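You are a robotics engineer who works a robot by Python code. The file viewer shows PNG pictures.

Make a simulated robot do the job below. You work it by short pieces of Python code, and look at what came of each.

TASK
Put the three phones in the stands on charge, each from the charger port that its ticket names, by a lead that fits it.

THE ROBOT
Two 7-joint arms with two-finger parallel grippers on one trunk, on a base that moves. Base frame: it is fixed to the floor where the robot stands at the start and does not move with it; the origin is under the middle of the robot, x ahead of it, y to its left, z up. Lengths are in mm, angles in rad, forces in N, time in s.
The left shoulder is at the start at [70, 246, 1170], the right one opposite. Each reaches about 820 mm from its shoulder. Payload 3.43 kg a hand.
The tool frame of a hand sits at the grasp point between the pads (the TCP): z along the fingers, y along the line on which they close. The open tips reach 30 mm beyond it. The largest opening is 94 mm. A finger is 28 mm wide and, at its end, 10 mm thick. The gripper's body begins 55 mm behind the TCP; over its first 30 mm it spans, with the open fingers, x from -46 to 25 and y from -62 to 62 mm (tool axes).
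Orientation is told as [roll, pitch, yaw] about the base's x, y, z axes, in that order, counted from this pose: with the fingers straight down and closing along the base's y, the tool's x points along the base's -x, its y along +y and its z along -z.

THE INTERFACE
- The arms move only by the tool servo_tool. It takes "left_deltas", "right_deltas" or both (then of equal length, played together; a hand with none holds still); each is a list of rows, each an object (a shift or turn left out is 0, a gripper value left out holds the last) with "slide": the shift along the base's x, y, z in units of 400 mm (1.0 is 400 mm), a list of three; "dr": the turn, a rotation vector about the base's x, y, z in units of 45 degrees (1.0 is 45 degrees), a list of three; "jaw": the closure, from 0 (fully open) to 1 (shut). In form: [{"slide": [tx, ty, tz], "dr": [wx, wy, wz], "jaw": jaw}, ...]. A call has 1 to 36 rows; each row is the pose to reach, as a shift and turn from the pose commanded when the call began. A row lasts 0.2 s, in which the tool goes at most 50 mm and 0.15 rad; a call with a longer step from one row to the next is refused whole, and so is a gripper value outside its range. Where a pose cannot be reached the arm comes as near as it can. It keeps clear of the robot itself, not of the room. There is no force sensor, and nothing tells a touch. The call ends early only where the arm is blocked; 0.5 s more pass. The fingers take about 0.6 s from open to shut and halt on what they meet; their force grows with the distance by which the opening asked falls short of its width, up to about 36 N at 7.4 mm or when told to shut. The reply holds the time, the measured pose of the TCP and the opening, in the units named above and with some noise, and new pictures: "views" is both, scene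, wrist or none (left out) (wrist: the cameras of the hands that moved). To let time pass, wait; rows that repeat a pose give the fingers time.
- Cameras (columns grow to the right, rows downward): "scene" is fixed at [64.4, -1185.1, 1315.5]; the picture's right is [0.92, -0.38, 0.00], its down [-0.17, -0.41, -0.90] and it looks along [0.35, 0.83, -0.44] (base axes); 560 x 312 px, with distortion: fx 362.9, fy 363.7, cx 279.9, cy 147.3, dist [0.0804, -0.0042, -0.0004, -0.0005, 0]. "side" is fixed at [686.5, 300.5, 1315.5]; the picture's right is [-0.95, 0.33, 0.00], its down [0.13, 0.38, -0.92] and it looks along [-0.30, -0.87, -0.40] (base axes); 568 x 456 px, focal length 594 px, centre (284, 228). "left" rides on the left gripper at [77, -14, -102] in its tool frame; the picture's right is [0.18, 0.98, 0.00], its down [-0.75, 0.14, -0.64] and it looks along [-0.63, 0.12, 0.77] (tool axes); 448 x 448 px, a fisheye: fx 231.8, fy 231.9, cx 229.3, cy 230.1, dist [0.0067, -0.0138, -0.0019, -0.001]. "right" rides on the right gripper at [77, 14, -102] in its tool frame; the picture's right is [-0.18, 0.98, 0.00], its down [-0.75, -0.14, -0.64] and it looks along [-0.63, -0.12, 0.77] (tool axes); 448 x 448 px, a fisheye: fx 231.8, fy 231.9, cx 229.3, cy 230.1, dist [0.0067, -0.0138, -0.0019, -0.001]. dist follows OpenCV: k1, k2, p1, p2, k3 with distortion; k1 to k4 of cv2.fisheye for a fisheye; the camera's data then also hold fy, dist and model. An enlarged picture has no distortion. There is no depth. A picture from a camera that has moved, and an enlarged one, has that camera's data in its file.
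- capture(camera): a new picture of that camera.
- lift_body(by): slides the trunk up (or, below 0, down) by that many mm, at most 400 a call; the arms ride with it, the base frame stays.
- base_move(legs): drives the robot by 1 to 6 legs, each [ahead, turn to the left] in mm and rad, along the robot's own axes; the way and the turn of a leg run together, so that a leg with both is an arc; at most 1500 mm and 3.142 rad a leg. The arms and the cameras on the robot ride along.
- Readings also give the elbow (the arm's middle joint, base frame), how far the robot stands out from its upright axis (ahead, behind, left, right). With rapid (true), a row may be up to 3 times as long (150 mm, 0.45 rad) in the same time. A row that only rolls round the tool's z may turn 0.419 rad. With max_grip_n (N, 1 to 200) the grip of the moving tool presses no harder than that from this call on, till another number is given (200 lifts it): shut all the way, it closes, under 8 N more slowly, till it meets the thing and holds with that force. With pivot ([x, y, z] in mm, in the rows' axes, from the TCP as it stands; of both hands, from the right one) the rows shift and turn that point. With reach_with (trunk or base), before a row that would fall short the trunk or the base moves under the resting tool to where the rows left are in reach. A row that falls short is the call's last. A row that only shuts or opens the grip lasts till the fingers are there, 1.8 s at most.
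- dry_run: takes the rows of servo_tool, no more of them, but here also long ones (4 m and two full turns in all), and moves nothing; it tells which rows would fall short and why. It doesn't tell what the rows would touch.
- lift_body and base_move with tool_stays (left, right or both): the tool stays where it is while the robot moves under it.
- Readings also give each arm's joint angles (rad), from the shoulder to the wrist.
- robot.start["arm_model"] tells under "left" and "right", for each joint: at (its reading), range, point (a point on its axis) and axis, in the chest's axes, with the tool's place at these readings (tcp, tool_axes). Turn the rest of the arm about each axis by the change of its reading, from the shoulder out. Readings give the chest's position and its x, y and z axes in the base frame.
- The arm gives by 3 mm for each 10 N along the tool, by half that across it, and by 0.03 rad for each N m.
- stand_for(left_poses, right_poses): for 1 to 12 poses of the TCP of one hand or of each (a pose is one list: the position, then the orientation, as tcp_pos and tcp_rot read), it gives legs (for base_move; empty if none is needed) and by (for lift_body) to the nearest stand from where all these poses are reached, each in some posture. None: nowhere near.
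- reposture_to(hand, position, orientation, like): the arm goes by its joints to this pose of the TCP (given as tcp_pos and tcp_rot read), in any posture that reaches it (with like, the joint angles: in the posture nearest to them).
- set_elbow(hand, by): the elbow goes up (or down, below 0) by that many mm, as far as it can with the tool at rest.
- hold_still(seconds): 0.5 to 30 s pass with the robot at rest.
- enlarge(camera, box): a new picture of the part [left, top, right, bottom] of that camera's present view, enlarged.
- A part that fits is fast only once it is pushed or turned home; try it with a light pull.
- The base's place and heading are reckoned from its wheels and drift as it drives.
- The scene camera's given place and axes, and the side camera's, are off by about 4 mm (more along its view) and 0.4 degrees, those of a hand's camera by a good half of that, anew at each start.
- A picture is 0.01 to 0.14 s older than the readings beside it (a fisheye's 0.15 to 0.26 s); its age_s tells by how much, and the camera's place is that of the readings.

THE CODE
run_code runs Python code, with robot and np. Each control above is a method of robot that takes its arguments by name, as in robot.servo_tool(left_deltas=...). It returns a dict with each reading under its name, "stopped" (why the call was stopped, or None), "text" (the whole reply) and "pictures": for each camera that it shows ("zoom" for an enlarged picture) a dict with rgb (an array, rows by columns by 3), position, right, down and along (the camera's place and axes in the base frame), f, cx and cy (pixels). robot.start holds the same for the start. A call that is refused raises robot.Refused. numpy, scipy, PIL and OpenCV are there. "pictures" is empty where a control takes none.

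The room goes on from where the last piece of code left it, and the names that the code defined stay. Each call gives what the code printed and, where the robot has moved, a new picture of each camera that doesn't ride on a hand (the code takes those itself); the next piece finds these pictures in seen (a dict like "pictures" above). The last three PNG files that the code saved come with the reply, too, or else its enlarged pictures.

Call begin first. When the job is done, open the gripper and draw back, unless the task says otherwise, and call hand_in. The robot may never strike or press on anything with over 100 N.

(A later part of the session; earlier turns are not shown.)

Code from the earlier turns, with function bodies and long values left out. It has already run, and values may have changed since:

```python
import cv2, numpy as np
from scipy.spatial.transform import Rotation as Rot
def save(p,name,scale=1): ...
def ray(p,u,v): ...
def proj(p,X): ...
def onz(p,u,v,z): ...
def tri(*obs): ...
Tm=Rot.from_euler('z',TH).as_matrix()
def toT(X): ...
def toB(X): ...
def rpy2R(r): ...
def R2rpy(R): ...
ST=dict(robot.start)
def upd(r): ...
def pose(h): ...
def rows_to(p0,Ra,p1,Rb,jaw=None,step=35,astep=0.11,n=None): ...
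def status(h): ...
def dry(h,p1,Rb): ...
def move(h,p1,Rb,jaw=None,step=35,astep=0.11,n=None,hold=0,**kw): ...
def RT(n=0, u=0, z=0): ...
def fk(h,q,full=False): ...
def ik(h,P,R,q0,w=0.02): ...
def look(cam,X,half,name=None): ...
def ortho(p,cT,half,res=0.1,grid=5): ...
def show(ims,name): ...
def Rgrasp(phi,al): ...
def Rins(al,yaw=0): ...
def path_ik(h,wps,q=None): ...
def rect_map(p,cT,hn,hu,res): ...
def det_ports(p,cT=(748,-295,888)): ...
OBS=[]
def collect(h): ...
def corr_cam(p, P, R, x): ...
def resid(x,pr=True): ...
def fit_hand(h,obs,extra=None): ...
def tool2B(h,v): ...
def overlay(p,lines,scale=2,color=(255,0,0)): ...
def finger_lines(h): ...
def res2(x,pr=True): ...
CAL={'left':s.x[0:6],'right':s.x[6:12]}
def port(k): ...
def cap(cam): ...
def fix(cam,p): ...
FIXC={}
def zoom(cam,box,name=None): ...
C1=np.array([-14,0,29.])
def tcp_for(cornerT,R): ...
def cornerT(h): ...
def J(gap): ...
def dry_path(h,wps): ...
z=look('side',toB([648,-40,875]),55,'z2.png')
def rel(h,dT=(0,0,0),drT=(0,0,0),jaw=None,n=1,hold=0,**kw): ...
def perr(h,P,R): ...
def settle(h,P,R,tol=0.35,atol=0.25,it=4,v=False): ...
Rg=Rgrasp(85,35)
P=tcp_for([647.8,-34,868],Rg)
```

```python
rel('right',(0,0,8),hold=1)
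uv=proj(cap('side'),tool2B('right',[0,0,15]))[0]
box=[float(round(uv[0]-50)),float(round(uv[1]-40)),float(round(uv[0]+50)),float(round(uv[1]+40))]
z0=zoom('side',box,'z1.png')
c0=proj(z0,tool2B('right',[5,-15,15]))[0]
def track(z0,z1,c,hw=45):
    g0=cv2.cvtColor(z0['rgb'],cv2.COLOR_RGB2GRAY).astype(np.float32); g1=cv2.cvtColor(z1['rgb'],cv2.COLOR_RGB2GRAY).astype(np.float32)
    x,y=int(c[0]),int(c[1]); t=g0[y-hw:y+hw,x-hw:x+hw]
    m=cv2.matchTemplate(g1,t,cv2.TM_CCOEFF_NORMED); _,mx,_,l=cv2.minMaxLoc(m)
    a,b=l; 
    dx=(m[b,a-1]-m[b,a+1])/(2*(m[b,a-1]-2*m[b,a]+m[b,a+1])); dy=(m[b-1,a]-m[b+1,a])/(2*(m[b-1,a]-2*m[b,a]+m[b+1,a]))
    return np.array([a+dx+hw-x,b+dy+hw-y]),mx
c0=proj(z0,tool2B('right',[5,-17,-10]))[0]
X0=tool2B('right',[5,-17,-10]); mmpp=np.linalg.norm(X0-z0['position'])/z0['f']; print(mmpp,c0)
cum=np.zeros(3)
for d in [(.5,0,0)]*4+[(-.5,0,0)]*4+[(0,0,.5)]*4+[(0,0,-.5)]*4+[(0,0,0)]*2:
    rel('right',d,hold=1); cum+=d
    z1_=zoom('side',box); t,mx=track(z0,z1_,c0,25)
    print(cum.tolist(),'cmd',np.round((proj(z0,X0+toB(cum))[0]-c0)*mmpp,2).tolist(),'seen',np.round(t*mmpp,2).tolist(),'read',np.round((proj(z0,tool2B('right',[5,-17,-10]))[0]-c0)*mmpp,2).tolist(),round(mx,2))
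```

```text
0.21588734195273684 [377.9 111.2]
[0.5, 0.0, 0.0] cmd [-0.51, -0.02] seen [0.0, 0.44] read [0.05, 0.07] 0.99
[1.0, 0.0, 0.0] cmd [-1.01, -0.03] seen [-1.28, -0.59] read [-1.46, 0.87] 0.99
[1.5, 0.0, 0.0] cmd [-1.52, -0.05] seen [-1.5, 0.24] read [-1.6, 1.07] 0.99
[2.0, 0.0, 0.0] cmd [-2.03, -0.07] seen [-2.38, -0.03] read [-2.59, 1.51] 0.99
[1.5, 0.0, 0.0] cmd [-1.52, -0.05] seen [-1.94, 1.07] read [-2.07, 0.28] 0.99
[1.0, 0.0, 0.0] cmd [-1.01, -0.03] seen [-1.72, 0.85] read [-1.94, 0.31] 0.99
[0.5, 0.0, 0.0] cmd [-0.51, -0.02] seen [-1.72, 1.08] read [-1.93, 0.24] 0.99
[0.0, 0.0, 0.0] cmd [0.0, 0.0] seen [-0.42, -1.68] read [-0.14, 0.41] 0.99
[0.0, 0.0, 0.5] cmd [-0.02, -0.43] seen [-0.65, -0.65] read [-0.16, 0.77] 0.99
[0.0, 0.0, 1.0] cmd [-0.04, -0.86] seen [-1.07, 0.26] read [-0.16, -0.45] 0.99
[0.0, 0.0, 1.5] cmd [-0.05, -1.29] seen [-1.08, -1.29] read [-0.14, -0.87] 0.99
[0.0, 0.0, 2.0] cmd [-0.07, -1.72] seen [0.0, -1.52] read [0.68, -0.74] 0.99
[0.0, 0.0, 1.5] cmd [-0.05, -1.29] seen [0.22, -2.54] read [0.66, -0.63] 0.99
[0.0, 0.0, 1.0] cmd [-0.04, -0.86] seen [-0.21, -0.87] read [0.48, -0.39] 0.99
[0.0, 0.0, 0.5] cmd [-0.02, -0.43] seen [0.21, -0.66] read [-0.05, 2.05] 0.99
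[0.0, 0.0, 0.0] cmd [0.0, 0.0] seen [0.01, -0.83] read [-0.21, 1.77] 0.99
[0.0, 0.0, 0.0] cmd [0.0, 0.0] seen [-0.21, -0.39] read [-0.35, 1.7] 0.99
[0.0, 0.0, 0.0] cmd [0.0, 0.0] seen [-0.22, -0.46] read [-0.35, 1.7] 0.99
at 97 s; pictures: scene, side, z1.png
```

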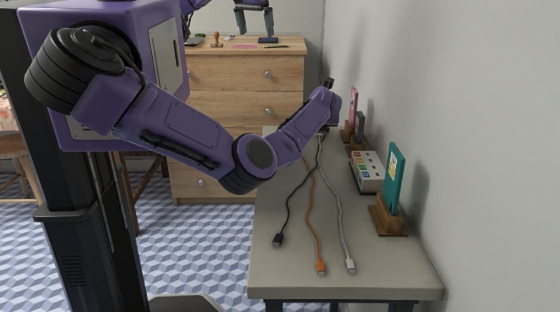

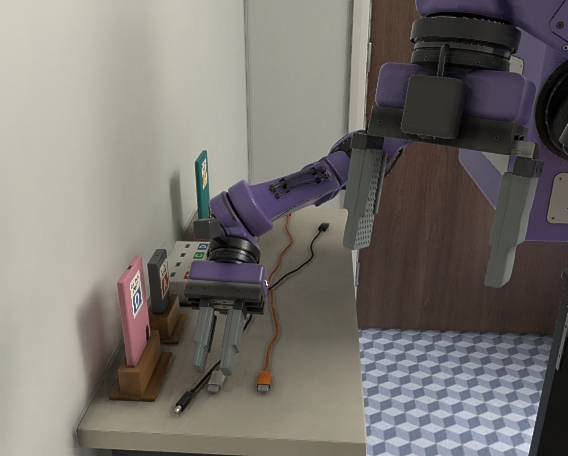

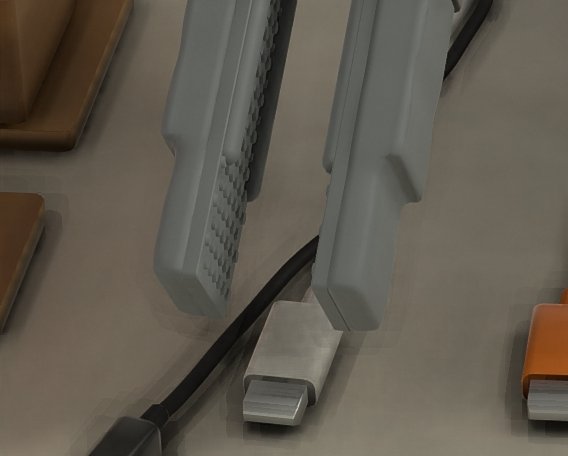

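```python
CMD={}
def send(h,rows,**kw):
    r=upd(robot.servo_tool(**{h+'_deltas':rows},**kw))
    P,R=CMD[h]; row=rows[-1]
    CMD[h]=(P+np.array(row.get('slide',[0,0,0]))*400, Rot.from_rotvec(np.array(row.get('dr',[0,0,0]))*np.pi/4).as_matrix()@R)
    if r.get('stopped') or 'out of reach' in r['text'] or 'blocked' in r['text']:
        print('!!',[l for l in r['text'].split('\n') if 'reach' in l or 'block' in l or 'stop' in l]); CMD[h]=pose(h)
    return r
def rel(h,dT=(0,0,0),drT=(0,0,0),jaw=None,n=1,hold=0,**kw):
    rows=[]
    for i in range(1,n+1):
        row={'slide':list(map(float,toB(dT)*i/n/400)),'dr':list(map(float,toB(np.radians(drT))*i/n/(np.pi/4)))}
        if jaw is not None: row['jaw']=float(jaw)
        rows.append(row)
    return send(h,rows+[rows[-1]]*hold,**kw)
def move(h,p1,Rb,jaw=None,step=30,astep=0.1,n=None,hold=1,**kw):
    p0,Ra=CMD[h]
    rows=rows_to(p0,Ra,p1,Rb,jaw,step,astep,n)
    return send(h,rows+[rows[-1]]*hold,**kw)
def dev(h):
    p,r=pose(h); P,R=CMD[h]
    return np.round(toT(p-P),1).tolist(), np.round(np.degrees(toT(Rot.from_matrix(r@R.T).as_rotvec())),1).tolist()
def init_cmd(h):
    CMD[h]=pose(h); E=[];A=[]
    for d in [(3,0,3),(-3,3,-3),(0,-6,3),(-3,3,0),(3,0,-3)]:
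        rel(h,d,hold=1); p,r=pose(h); E.append(p-CMD[h][0]); A.append(Rot.from_matrix(r@CMD[h][1].T).as_rotvec())
    CMD[h]=(CMD[h][0]+np.mean(E,0),Rot.from_rotvec(np.mean(A,0)).as_matrix()@CMD[h][1])
init_cmd('right'); init_cmd('left')
for z in (862,858,855):
    move('right',tcp_for([647.8,-34,z],Rg),Rg); print(cornerT('right'),dev('right'))
z=look('right',toB([648,-40,860]),30,'z1.png')
z=look('side',toB([648,-35,860]),35,'z2.png')
```

```text
[648.4 -33.9 863.1] ([0.7, 0.1, 1.1], [0.1, 0.2, 0.2])
[649.6 -34.  860. ] ([2.0, -0.1, 2.0], [0.1, 0.2, 0.1])
[648.  -33.2 855.9] ([0.3, 0.8, 0.9], [-0.0, 0.2, 0.0])
at 105 s; pictures: scene, side, z1.png, z2.png
```

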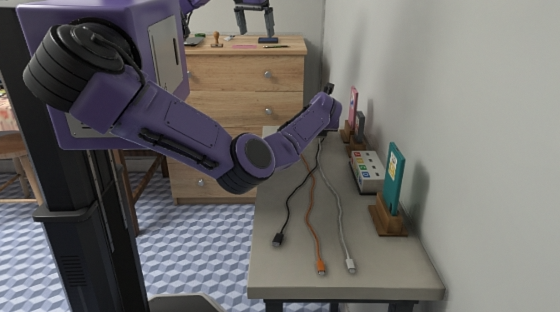

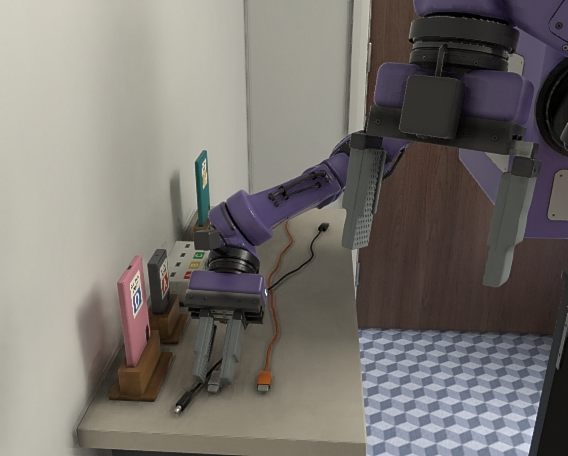

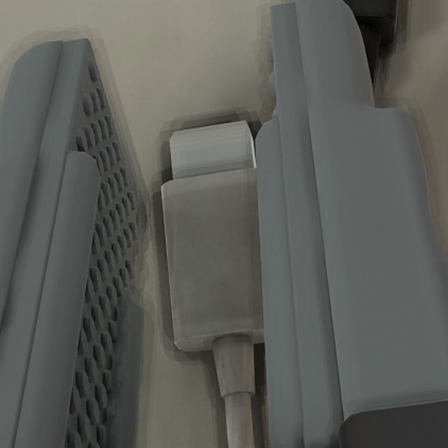

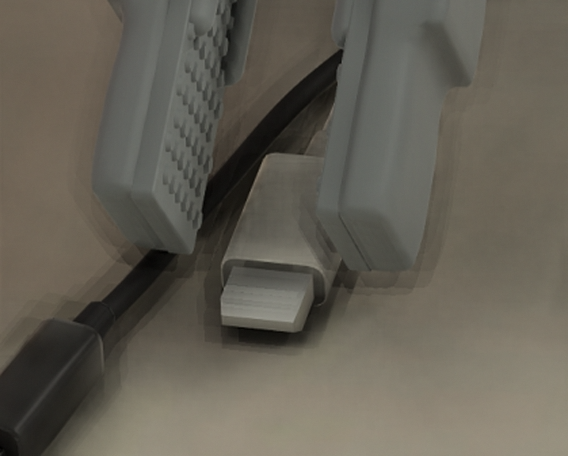

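```python
move('right',tcp_for([647.3,-35,852.5],Rg),Rg); print(cornerT('right'),dev('right'))
rel('right',jaw=1,max_grip_n=15); print(ST['right_finger_gap'])
z=look('side',toB([648,-35,860]),35,'z1.png')
Rg=Rgrasp(88,35)
move('right',tcp_for([624,-35,853.5],Rg),Rg,n=4); print(cornerT('right'),dev('right'),ST['right_finger_gap'])
z=look('side',toB([630,-35,860]),50,'z2.png')
z=look('right',toB([624,-40,858]),30,'z3.png')
```

```text
[648.1 -34.5 852.9] ([0.9, 0.5, 0.4], [-0.0, 0.2, 0.0])
15.1
[626.  -36.3 853.5] ([2.0, -1.3, -0.0], [0.1, -0.1, 0.0]) 15.1
at 108 s; pictures: scene, side, z1.png, z2.png, z3.png
```

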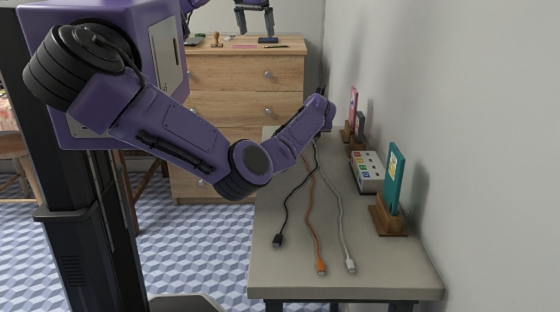

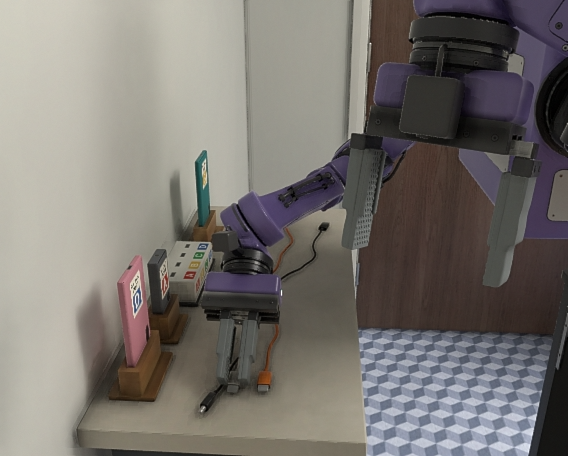

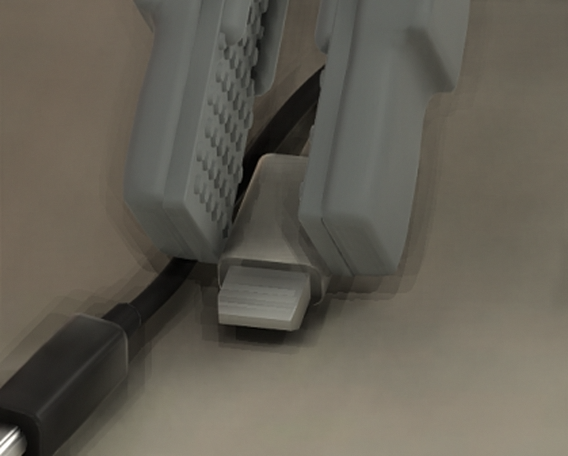

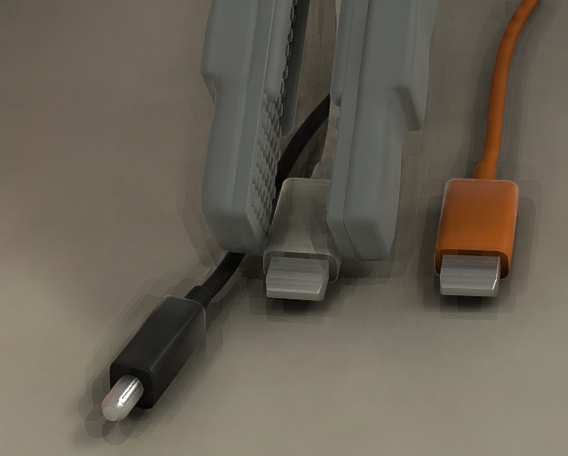

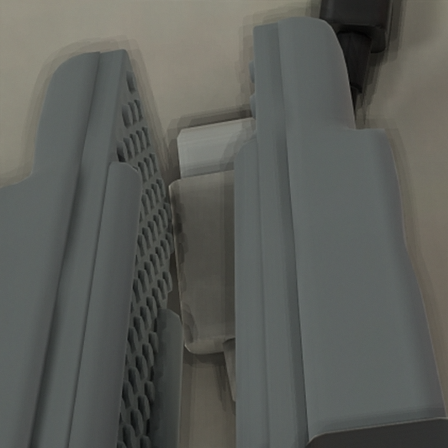

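```python
move('right',tcp_for([640,-35,853],Rg),Rg,n=3); print(cornerT('right'),dev('right'))
move('right',tcp_for([640,-35,859],Rg),Rg,n=2); print(cornerT('right'),dev('right'))
z=look('side',toB([630,-35,860]),50,'z1.png')
Rg=Rgrasp(90,35)
move('right',tcp_for([620,-35,859],Rg),Rg,n=4); print(cornerT('right'),dev('right'),ST['right_finger_gap'])
z=look('side',toB([630,-35,860]),50,'z2.png')
z=look('right',toB([624,-40,858]),50,'z3.png')
```

```text
[640.2 -36.3 853.6] ([0.2, -1.4, 0.6], [0.2, -0.0, 0.1])
[641.3 -36.5 859. ] ([1.3, -1.5, -0.0], [0.2, -0.1, 0.1])
[618.7 -35.8 858. ] ([-1.4, -0.7, -1.0], [-0.2, -0.2, 0.0]) 15.1
at 111 s; pictures: scene, side, z1.png, z2.png, z3.png
```

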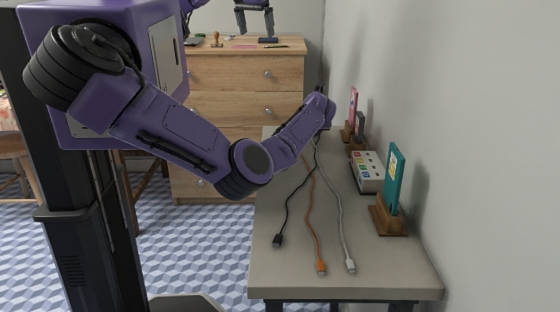

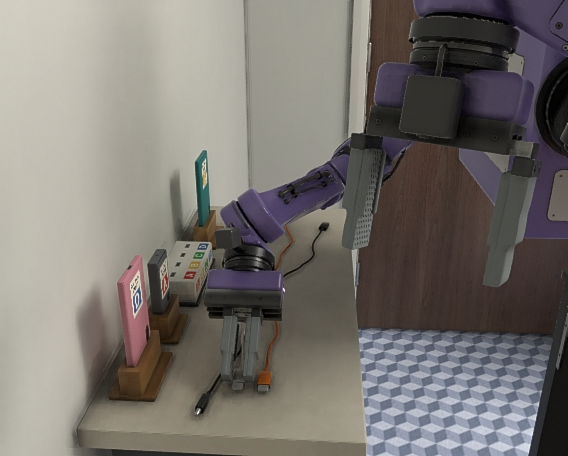

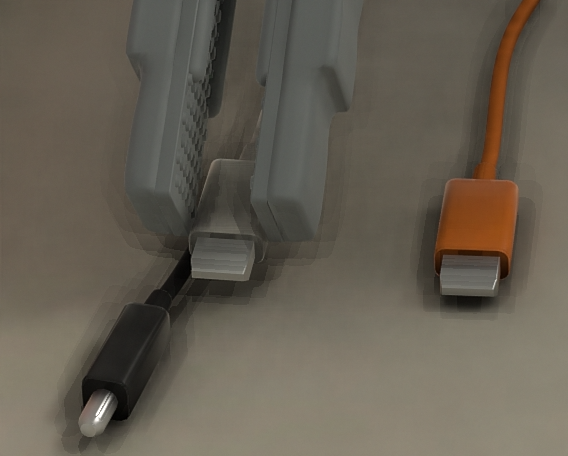

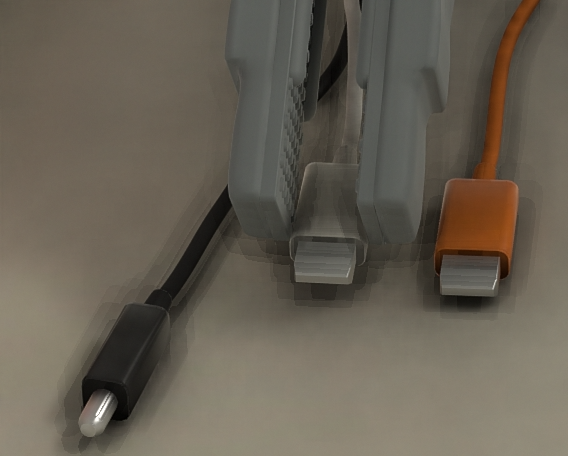

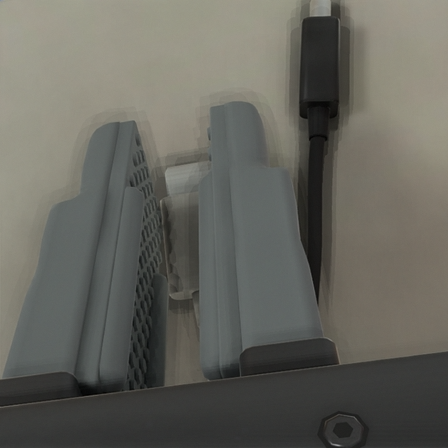

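```python
move('right',tcp_for([620,-45,875],Rg),Rg,n=2)
Rg=Rgrasp(95,35)
move('right',tcp_for([552,-60,875],Rg),Rg,n=5)
move('right',tcp_for([552,-60,853],Rg),Rg,n=4); print(cornerT('right'),dev('right'))
rel('right',jaw=J(30))
move('right',tcp_for([552,-72,868],Rg),Rg,n=3); print(cornerT('right'),dev('right'))
z=look('right',toB([552,-68,858]),34,'z1.png')
show([ortho(z,np.array([552,-68,858]),28,0.1)],'o.png')
z=look('side',toB([555,-65,860]),40,'z2.png')
```

```text
[552.1 -59.7 853.5] ([-0.0, 0.3, 0.5], [0.0, -0.3, -0.1])
[552.1 -72.3 869.6] ([-0.1, -0.4, 1.6], [0.1, -0.2, -0.1])
at 116 s; pictures: scene, side, z1.png, o.png, z2.png
```

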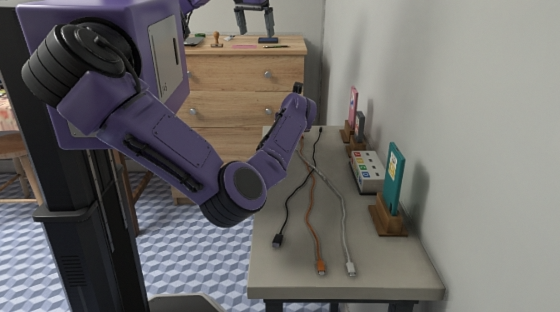

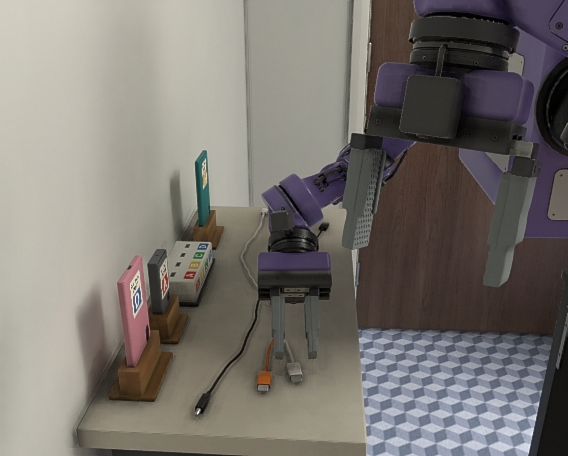

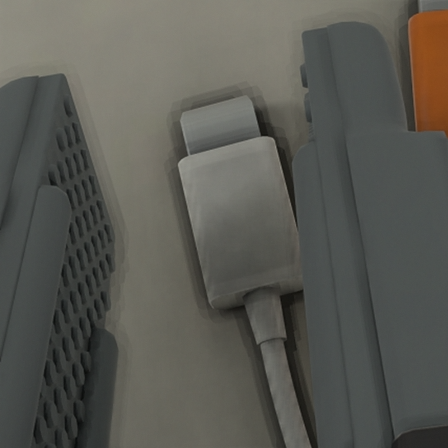

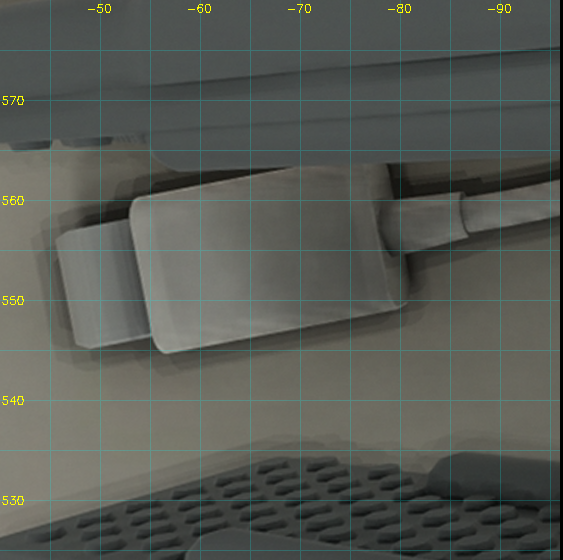

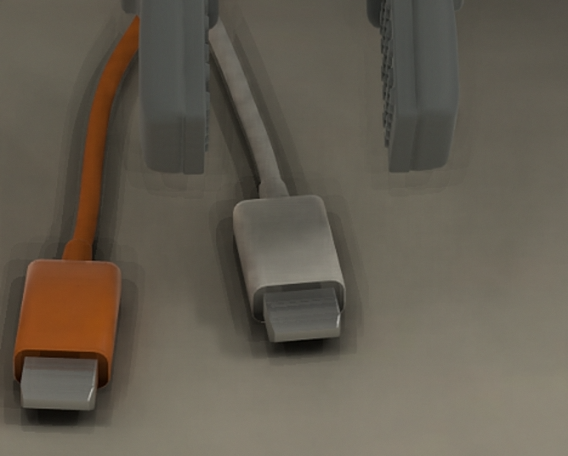

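```python
status('right')
Rg=Rgrasp(101.5,35)
move('right',tcp_for([555.9,-71.6,862],Rg),Rg,jaw=J(26),n=3); print(cornerT('right'),dev('right'))
for z in (855,852.5,851):
    move('right',tcp_for([555.9,-71.6,z],Rg),Rg); print(cornerT('right'),dev('right'))
status('right')
z=look('right',toB([555,-68,858]),30,'z1.png')
z=look('side',toB([555,-65,860]),35,'z2.png')
```

```text
right T [553.3 -88.  897.7] rpyT [  0.4  55.1 -84.8] gap 30.2 elbowT [ 441.1 -554.6  975.8] q [0.76, 0.14, 1.92, 1.59, -1.68, -0.99, 2.87]
[555.4 -70.6 862.3] ([-0.7, 1.0, 0.3], [0.1, -0.2, -0.2])
[556.5 -72.4 854.9] ([0.5, -0.8, -0.1], [0.1, -0.1, -0.1])
[557.2 -72.6 852.2] ([1.2, -1.0, -0.3], [0.1, -0.1, -0.1])
[556.2 -71.5 850.7] ([0.2, 0.1, -0.3], [0.1, -0.1, -0.1])
right T [559.3 -87.  878.8] rpyT [  0.3  55.1 -78.4] gap 26.0 elbowT [ 443.6 -544.8  975.4] q [0.77, 0.1, 1.93, 1.47, -1.5, -1.05, 2.65]
at 119 s; pictures: scene, side, z1.png, z2.png
```

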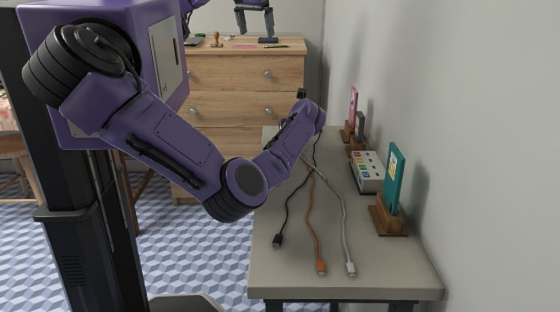

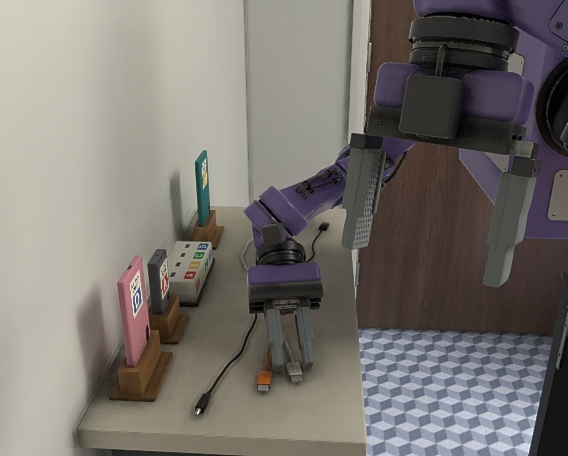

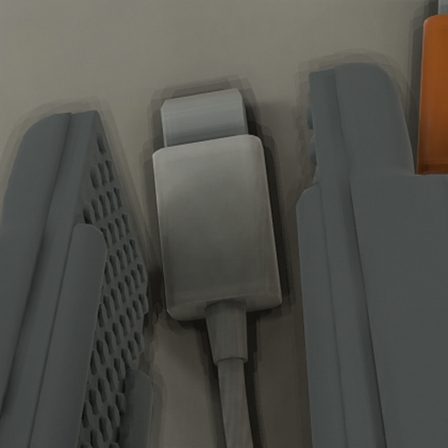

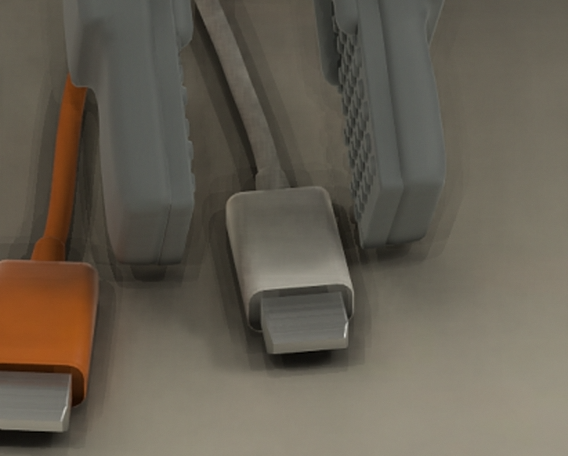

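```python
move('right',tcp_for([554.6,-71.6,850.3],Rg),Rg); print(cornerT('right'),dev('right'))
rel('right',jaw=1,max_grip_n=200); print(ST['right_finger_gap'],dev('right'))
z=look('right',toB([555,-68,858]),30,'z1.png')
rel('right',(0,-10,40),n=4,hold=1); print(ST['right_finger_gap'])
z=look('right',tool2B('right',[-5,0,30]),30,'z2.png')
z=look('side',tool2B('right',[-5,0,30]),35,'z3.png')
```

```text
[555.6 -73.1 850.5] ([0.9, -1.5, 0.2], [-0.0, -0.2, -0.3])
14.8 ([-0.9, 0.7, -1.2], [0.2, -0.2, 0.2])
14.8
at 122 s; pictures: scene, side, z1.png, z2.png, z3.png
```

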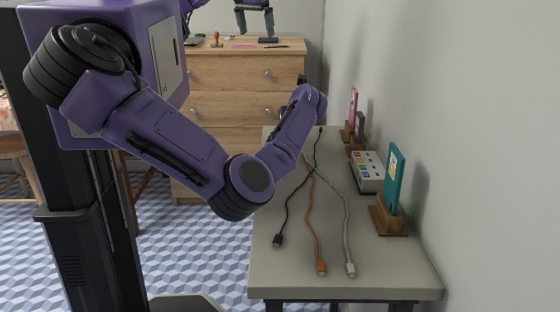

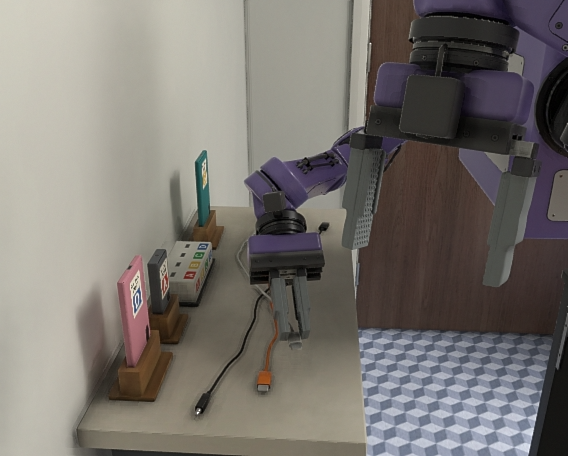

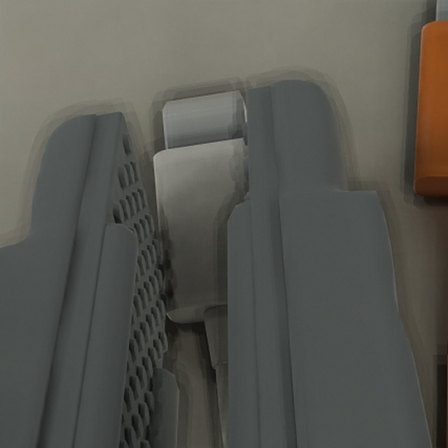

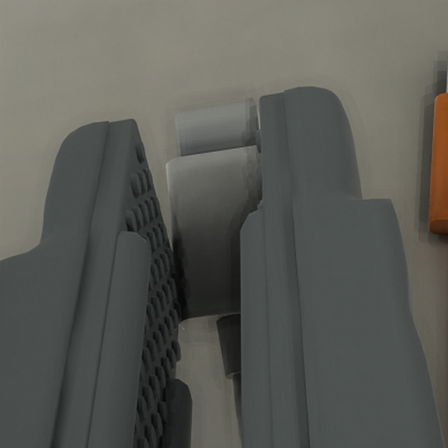

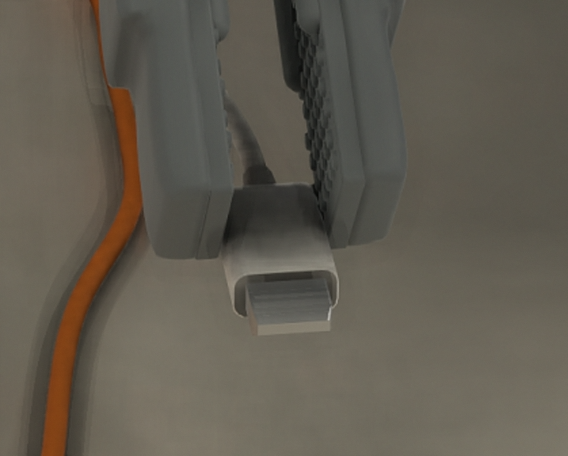

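```python
Ri=Rins(35)
Pm=toB([600,-200,960])
Rm=Rot.from_rotvec(Rot.from_matrix(Ri@Rg.T).as_rotvec()*0.4).as_matrix()@Rg
path_ik('right',[('m',Pm,Rm),('i',toB([670,-276,975]),Ri)])
move('right',Pm,Rm,step=20,astep=0.07)
move('right',toB([670,-276,975]),Ri,step=20,astep=0.07)
status('right')
z=look('right',tool2B('right',[-5,0,30]),30,'z1.png')
z=look('side',tool2B('right',[-5,0,30]),40,'z2.png')
z=look('scene',tool2B('right',[-5,0,30]),50,'z3.png')
```

```text
right m err 0.0 [1.17, 0.29, 1.86, 1.7, -1.32, -1.62, 2.61] elbow [ 502.6 -595.3 1073.6] wrist [ 606.4 -281.3 1131.6]
right i err 0.0 [1.37, 0.34, 1.63, 1.85, -1.75, -1.91, 2.12] elbow [ 514.3 -608.4 1122.9] wrist [ 561.  -276.  1130.6]
right T [ 669.9 -275.6  977.2] rpyT [ -0.1 -34.9   0. ] gap 14.8 elbowT [ 511.7 -606.6 1123.7] q [1.36, 0.34, 1.63, 1.85, -1.75, -1.92, 2.12]
at 129 s; pictures: scene, side, z1.png, z2.png, z3.png
```

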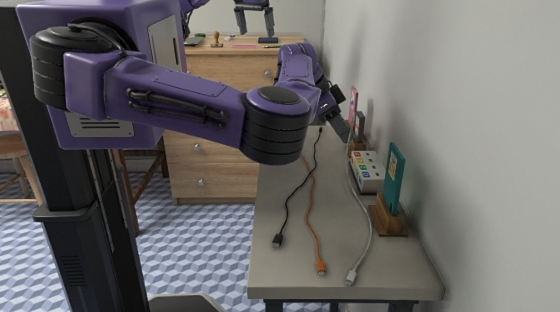

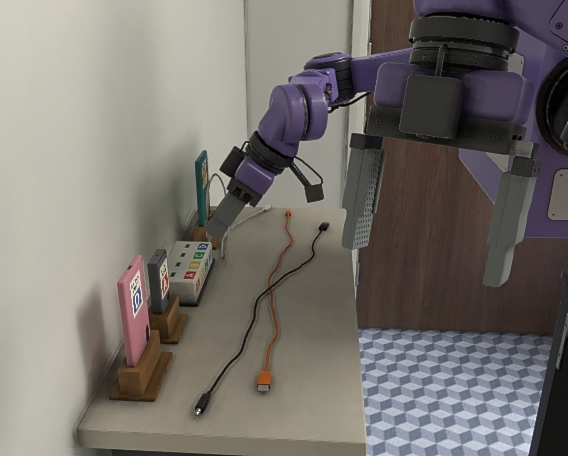

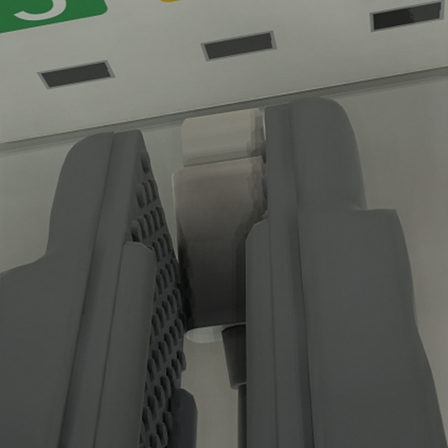

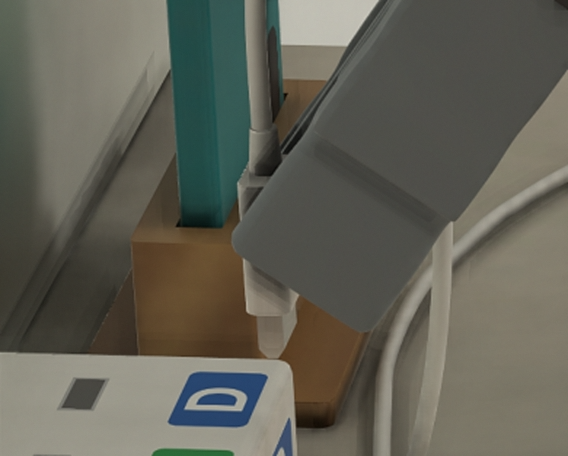

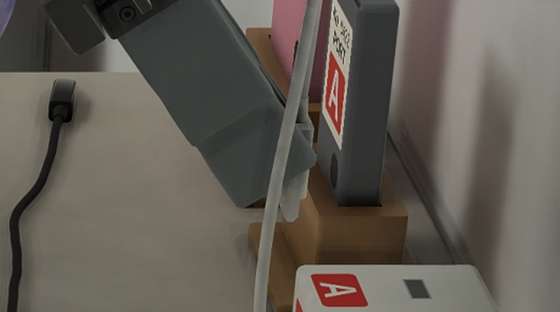

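```python
PL={'A':dict(bw=8,bt=4,bl=24,tw=6,tt=2.25,tl=9),'C':dict(bw=6,bt=3.25,bl=22,tw=4.15,tt=1.3,tl=6.5),'O':dict(bw=4.5,bt=4.5,bl=24,tw=2.75,tt=2.75,tl=8)}
def plug_frame(al,back,up,y=0):
    """front-face centre and axes in tool frame: back = corner1 behind front face, up = axis above corner1"""
    a=np.radians(al); A=np.array([np.sin(a),0,np.cos(a)]); Tt=np.array([np.cos(a),0,-np.sin(a)]); W=np.array([0,1.,0])
    return C1+A*back+Tt*up+W*y,A,W,Tt
def box_lines(O,A,W,T,a0,a1,w,t):
    c=lambda a,i,j:O+A*a+W*w*i+T*t*j
    L=[[c(a,1,1),c(a,1,-1),c(a,-1,-1),c(a,-1,1),c(a,1,1)] for a in(a0,a1)]
    return L+[[c(a0,i,j),c(a1,i,j)] for i in(1,-1) for j in(1,-1)]
def plug_lines(h,kind,g,shift=np.zeros(3)):
    O,A,W,T=plug_frame(*g); d=PL[kind]
    L=box_lines(O,A,W,T,-d['bl'],0,d['bw'],d['bt'])+box_lines(O,A,W,T,0,d['tl'],d['tw'],d['tt'])
    return [[tool2B(h,v)+shift for v in l] for l in L]
def fing(h,shift=np.zeros(3)):
    g=ST[h+'_finger_gap']/2+0.8
    return [[tool2B(h,v)+shift for v in [(14,s*y,8),(14,s*y,29),(-14,s*y,29),(-14,s*y,8)]] for s in(1,-1) for y in (g,)]
def ov2(p,La,Lb,scale=2):
    im=overlay(p,La,scale); 
    for L in Lb:
        uv=(proj(p,np.array(L))+0.5)*scale-0.5
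        cv2.polylines(im,[np.round(uv*16).astype(np.int32)],False,(0,255,0),1,cv2.LINE_AA,4)
    return im
G=(36,17,4.5)
X=tool2B('right',[-5,0,30])
zs=look('side',X,28); zw=look('right',X,28); zc=look('scene',X,35)
show([ov2(zs,plug_lines('right','A',G),fing('right'),1.5),ov2(zw,plug_lines('right','A',G),fing('right'),1.5)],'o1.png')
z=look('scene',toB([650,-480,880]),170,'z3.png')
```

```text
at 129 s; pictures: o1.png, z3.png
```

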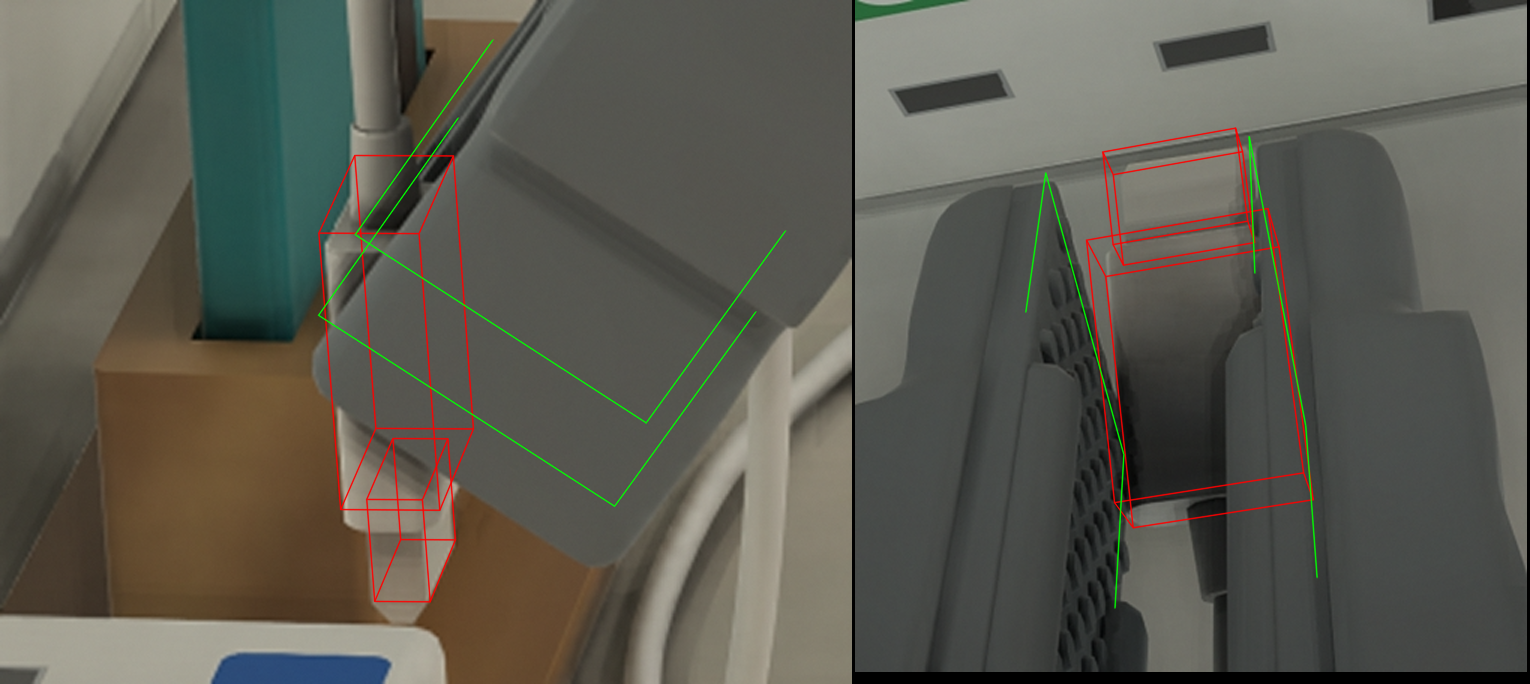

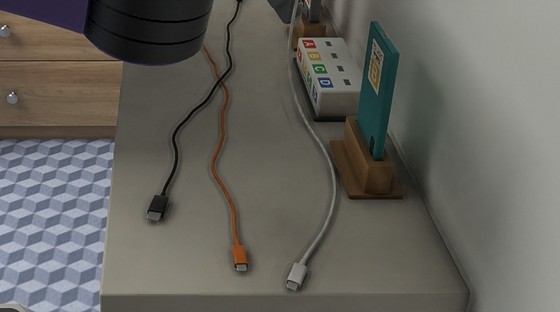

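```python
move('right',toB([610,-170,975]),Ri,step=15)
status('right')
z=look('scene',toB([650,-430,880]),190,'z1.png')
move('right',toB([590,-300,965]),Ri,step=15)
z=look('scene',toB([650,-430,880]),190,'z2.png')
```

```text
right T [ 611.7 -168.6  975. ] rpyT [  0.1 -34.8  -0. ] gap 14.8 elbowT [ 519.1 -503.6 1123.8] q [1.38, -0.02, 1.59, 1.68, -1.66, -2.07, 2.36]
at 134 s; pictures: scene, side, z1.png, z2.png
```

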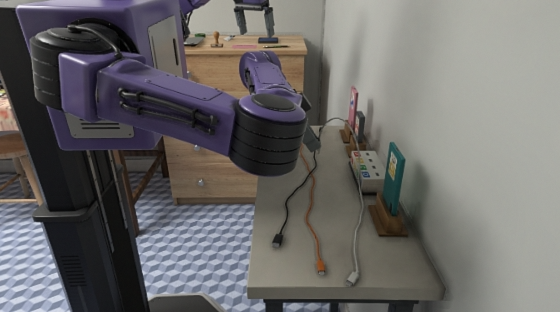

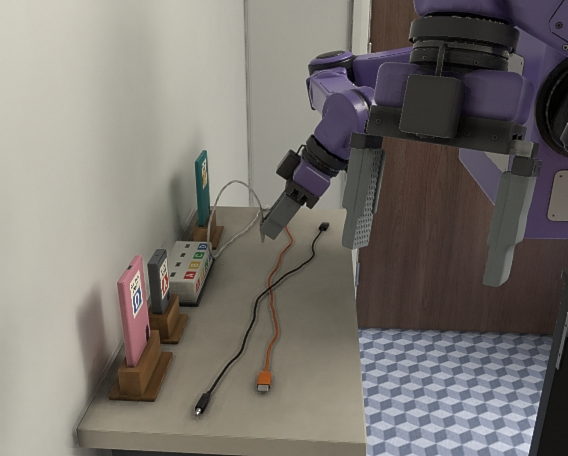

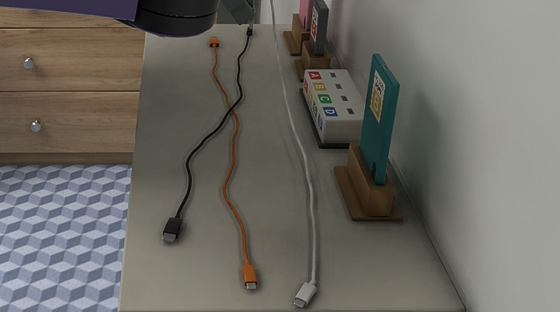

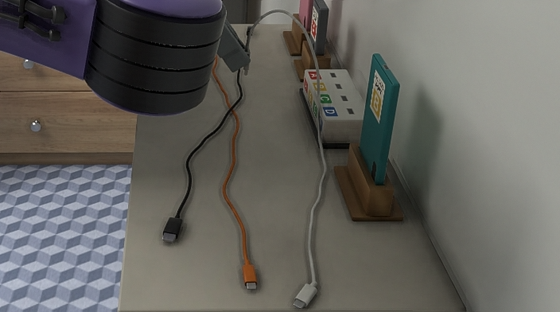

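```python
move('right',toB([590,-130,975]),Ri,step=15)
z=look('scene',toB([650,-400,900]),200,'z1.png')
move('right',toB([670,-200,975]),Ri,step=15)
move('right',toB([700,-262,970]),Ri,step=15)
z=look('scene',toB([650,-400,900]),200,'z2.png')
z=look('side',toB([700,-330,930]),120,'z3.png')
```

```text
at 140 s; pictures: scene, side, z1.png, z2.png, z3.png
```

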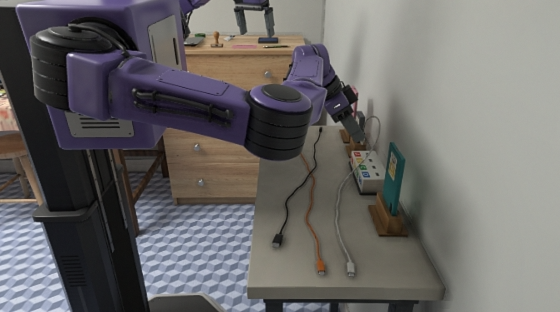

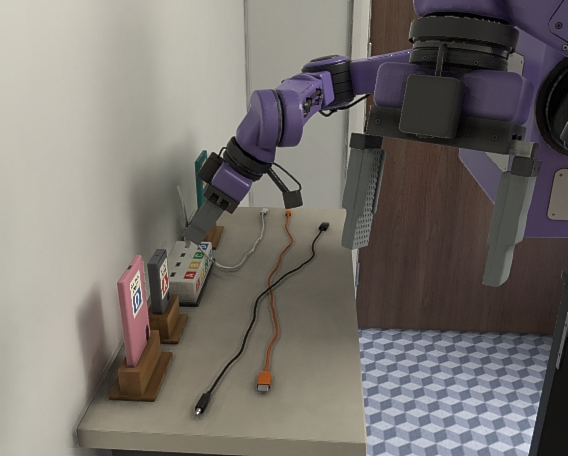

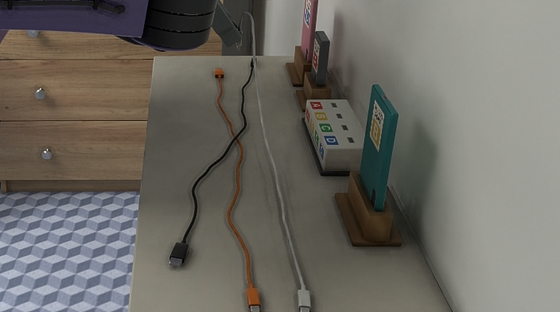

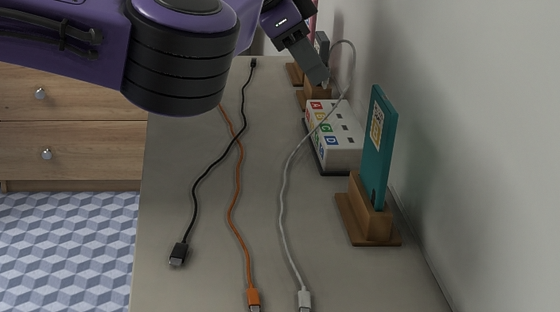

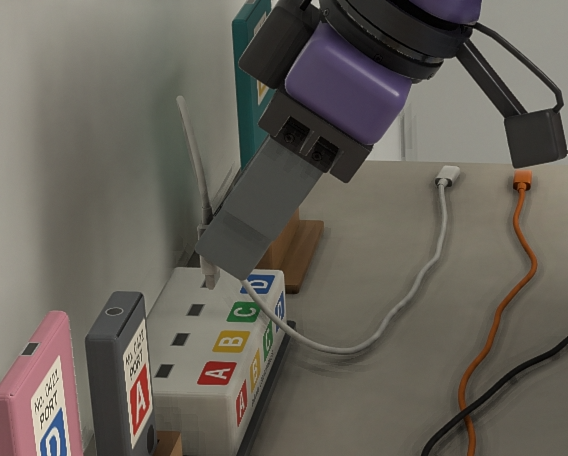

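```python
PL['A']['tl']=9.5
def tip_tool(kind,g):
    O,A,W,T=plug_frame(*g); return O+A*PL[kind]['tl']
def tip_to(h,kind,g,XT,R,**kw):
    r=move(h,toB(XT)-R@tip_tool(kind,g),R,**kw)
    print('tip read',np.round(toT(tool2B(h,tip_tool(kind,g))),1),'dev',dev(h),'gap',ST[h+'_finger_gap']); return r
def port_lines(c,w=6.8,t=3):
    return [[toB(np.array(c)+[i*t,j*w,0]) for i,j in[(1,1),(1,-1),(-1,-1),(-1,1),(1,1)]]]
def tri_view(h,kind,g,c,name='o.png',half=26,cams=('side','scene'),lines=False,w=6.8,t=3):
    X=toB(np.array(c)+[0,0,8]); ims=[];Z={}
    for cam in (h,)+tuple(cams):
        z=look(cam,X,half); Z[cam]=z
        sc=520/z['rgb'].shape[0]
        im=ov2(z,plug_lines(h,kind,g) if lines else [],port_lines(c,w,t) if lines else [],sc)
        W=im.shape[1]; im=im[:,max(0,W//2-270):W//2+270]
        ims.append(im)
    show(ims,name); return Z
G=(36,17,4.5,0.3); Ri=Rins(36)
B=port('B'); print(B)
tip_to('right','A',G,B+[0,0,25],Ri,step=12)
tip_to('right','A',G,B+[0,0,8],Ri,step=8)
Z=tri_view('right','A',G,B,lines=True)
```

```text
[ 746.7 -276.5  890.2]
tip read [ 746.7 -276.4  914.3] dev ([0.0, 0.1, -0.8], [-0.1, 0.1, -0.0]) gap 14.8
tip read [ 747.6 -277.   898.7] dev ([0.9, -0.5, 0.6], [-0.1, 0.1, -0.0]) gap 14.8
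at 143 s; pictures: scene, side, o.png
```

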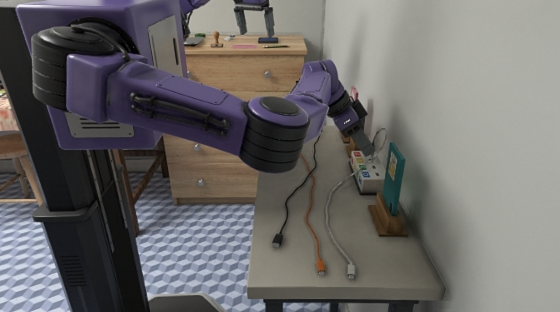

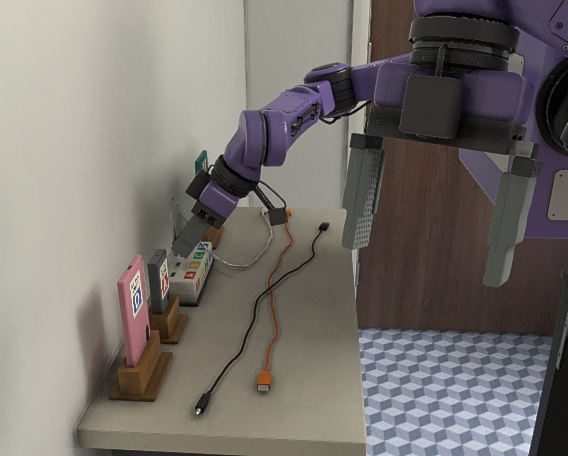

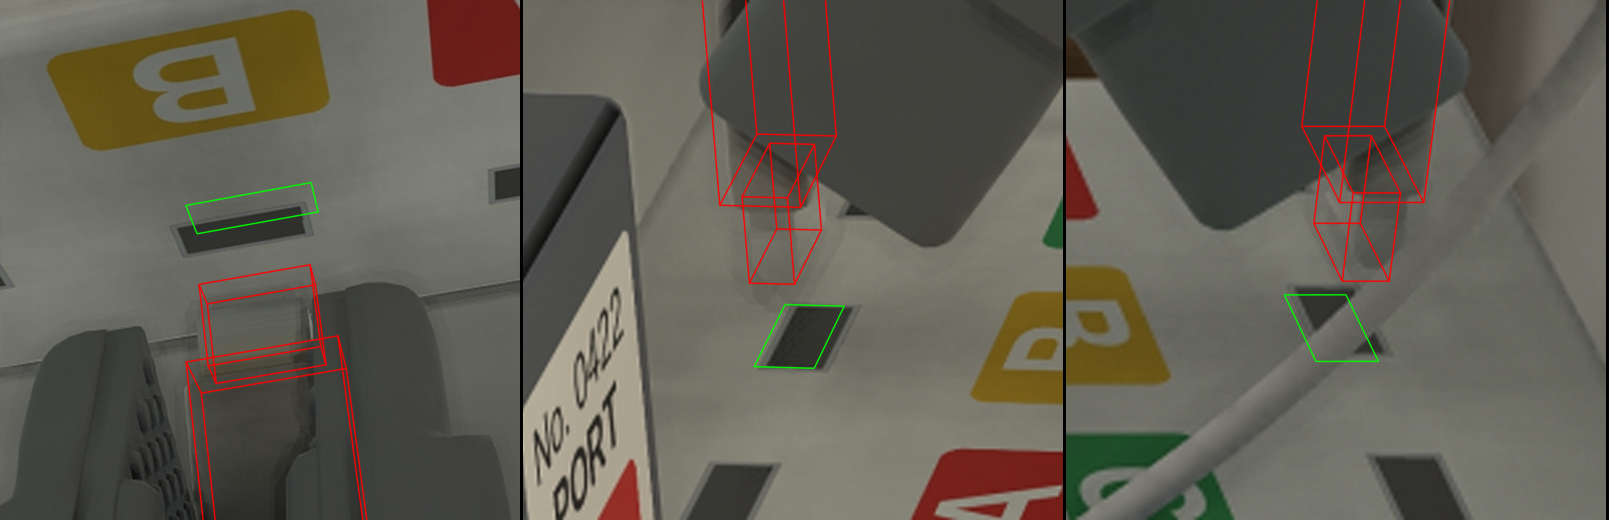

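```python
MOUNT={}
for h in('left','right'):
    ps=[];Rs=[]
    for hh,k,uv,z,P,R in OBS:
        if hh==h: ps.append(R.T@(z['position']-P)); Rs.append(R.T@np.stack([z['right'],z['down'],z['along']],1))
    print(h,np.round(np.mean(ps,0),2).tolist(),np.round(np.std(ps,0),2).tolist())
    MOUNT[h]=(np.mean(ps,0)+CAL[h][:3], Rot.from_rotvec(CAL[h][3:]).as_matrix()@Rot.from_matrix(np.array(Rs)).mean().as_matrix())
def fix(cam,p):
    q=dict(p)
    if cam in MOUNT:
        P,R=pose(cam); t,M=MOUNT[cam]; q['position']=P+R@t; A=R@M
        q['right'],q['down'],q['along']=A[:,0],A[:,1],A[:,2]
    else:
        dR,dt=FIXC[cam]; q['position']=p['position']+dt
        for k in('right','down','along'): q[k]=dR@p[k]
    return q
def wait(t=0.5): return upd(robot.hold_still(seconds=t))
def stretch(z,lo=1,hi=99.5):
    q=dict(z); im=z['rgb'].astype(float); H,W=im.shape[:2]; c=im[H//5:-H//5,W//4:-W//4]
    a,b=np.percentile(c,[lo,hi]); q['rgb']=np.clip((im-a)/(b-a)*255,0,255).astype(np.uint8); return q
def tri_view(h,kind,g,c,name='o.png',half=20,cams=('side','scene'),lines=False,w=6.8,t=3,dz=6):
    wait(0.5)
    X=toB(np.array(c)+[0,0,dz]); ims=[];Z={}
    for cam in (h,)+tuple(cams):
        z=look(cam,X,half); Z[cam]=z
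        sc=520/z['rgb'].shape[0]
        im=ov2(stretch(z),plug_lines(h,kind,g) if lines else [],port_lines(c,w,t) if lines else [],sc)
        W=im.shape[1]; im=im[:,max(0,W//2-260):W//2+260]
        ims.append(im)
    show(ims,name); return Z
tip_to('right','A',G,B+[-0.5,0,2.5],Ri,step=8)
Z=tri_view('right','A',G,B,'o1.png')
Z=tri_view('right','A',G,B,'o2.png',lines=True)
```

```text
left [75.64, -14.16, -102.77] [0.85, 1.11, 1.42]
right [76.72, 14.99, -102.62] [0.73, 0.91, 0.69]
tip read [ 747.4 -277.9  893.1] dev ([1.2, -1.3, 0.5], [-0.1, 0.1, -0.0]) gap 14.8
at 144 s; pictures: scene, side, o1.png, o2.png
```

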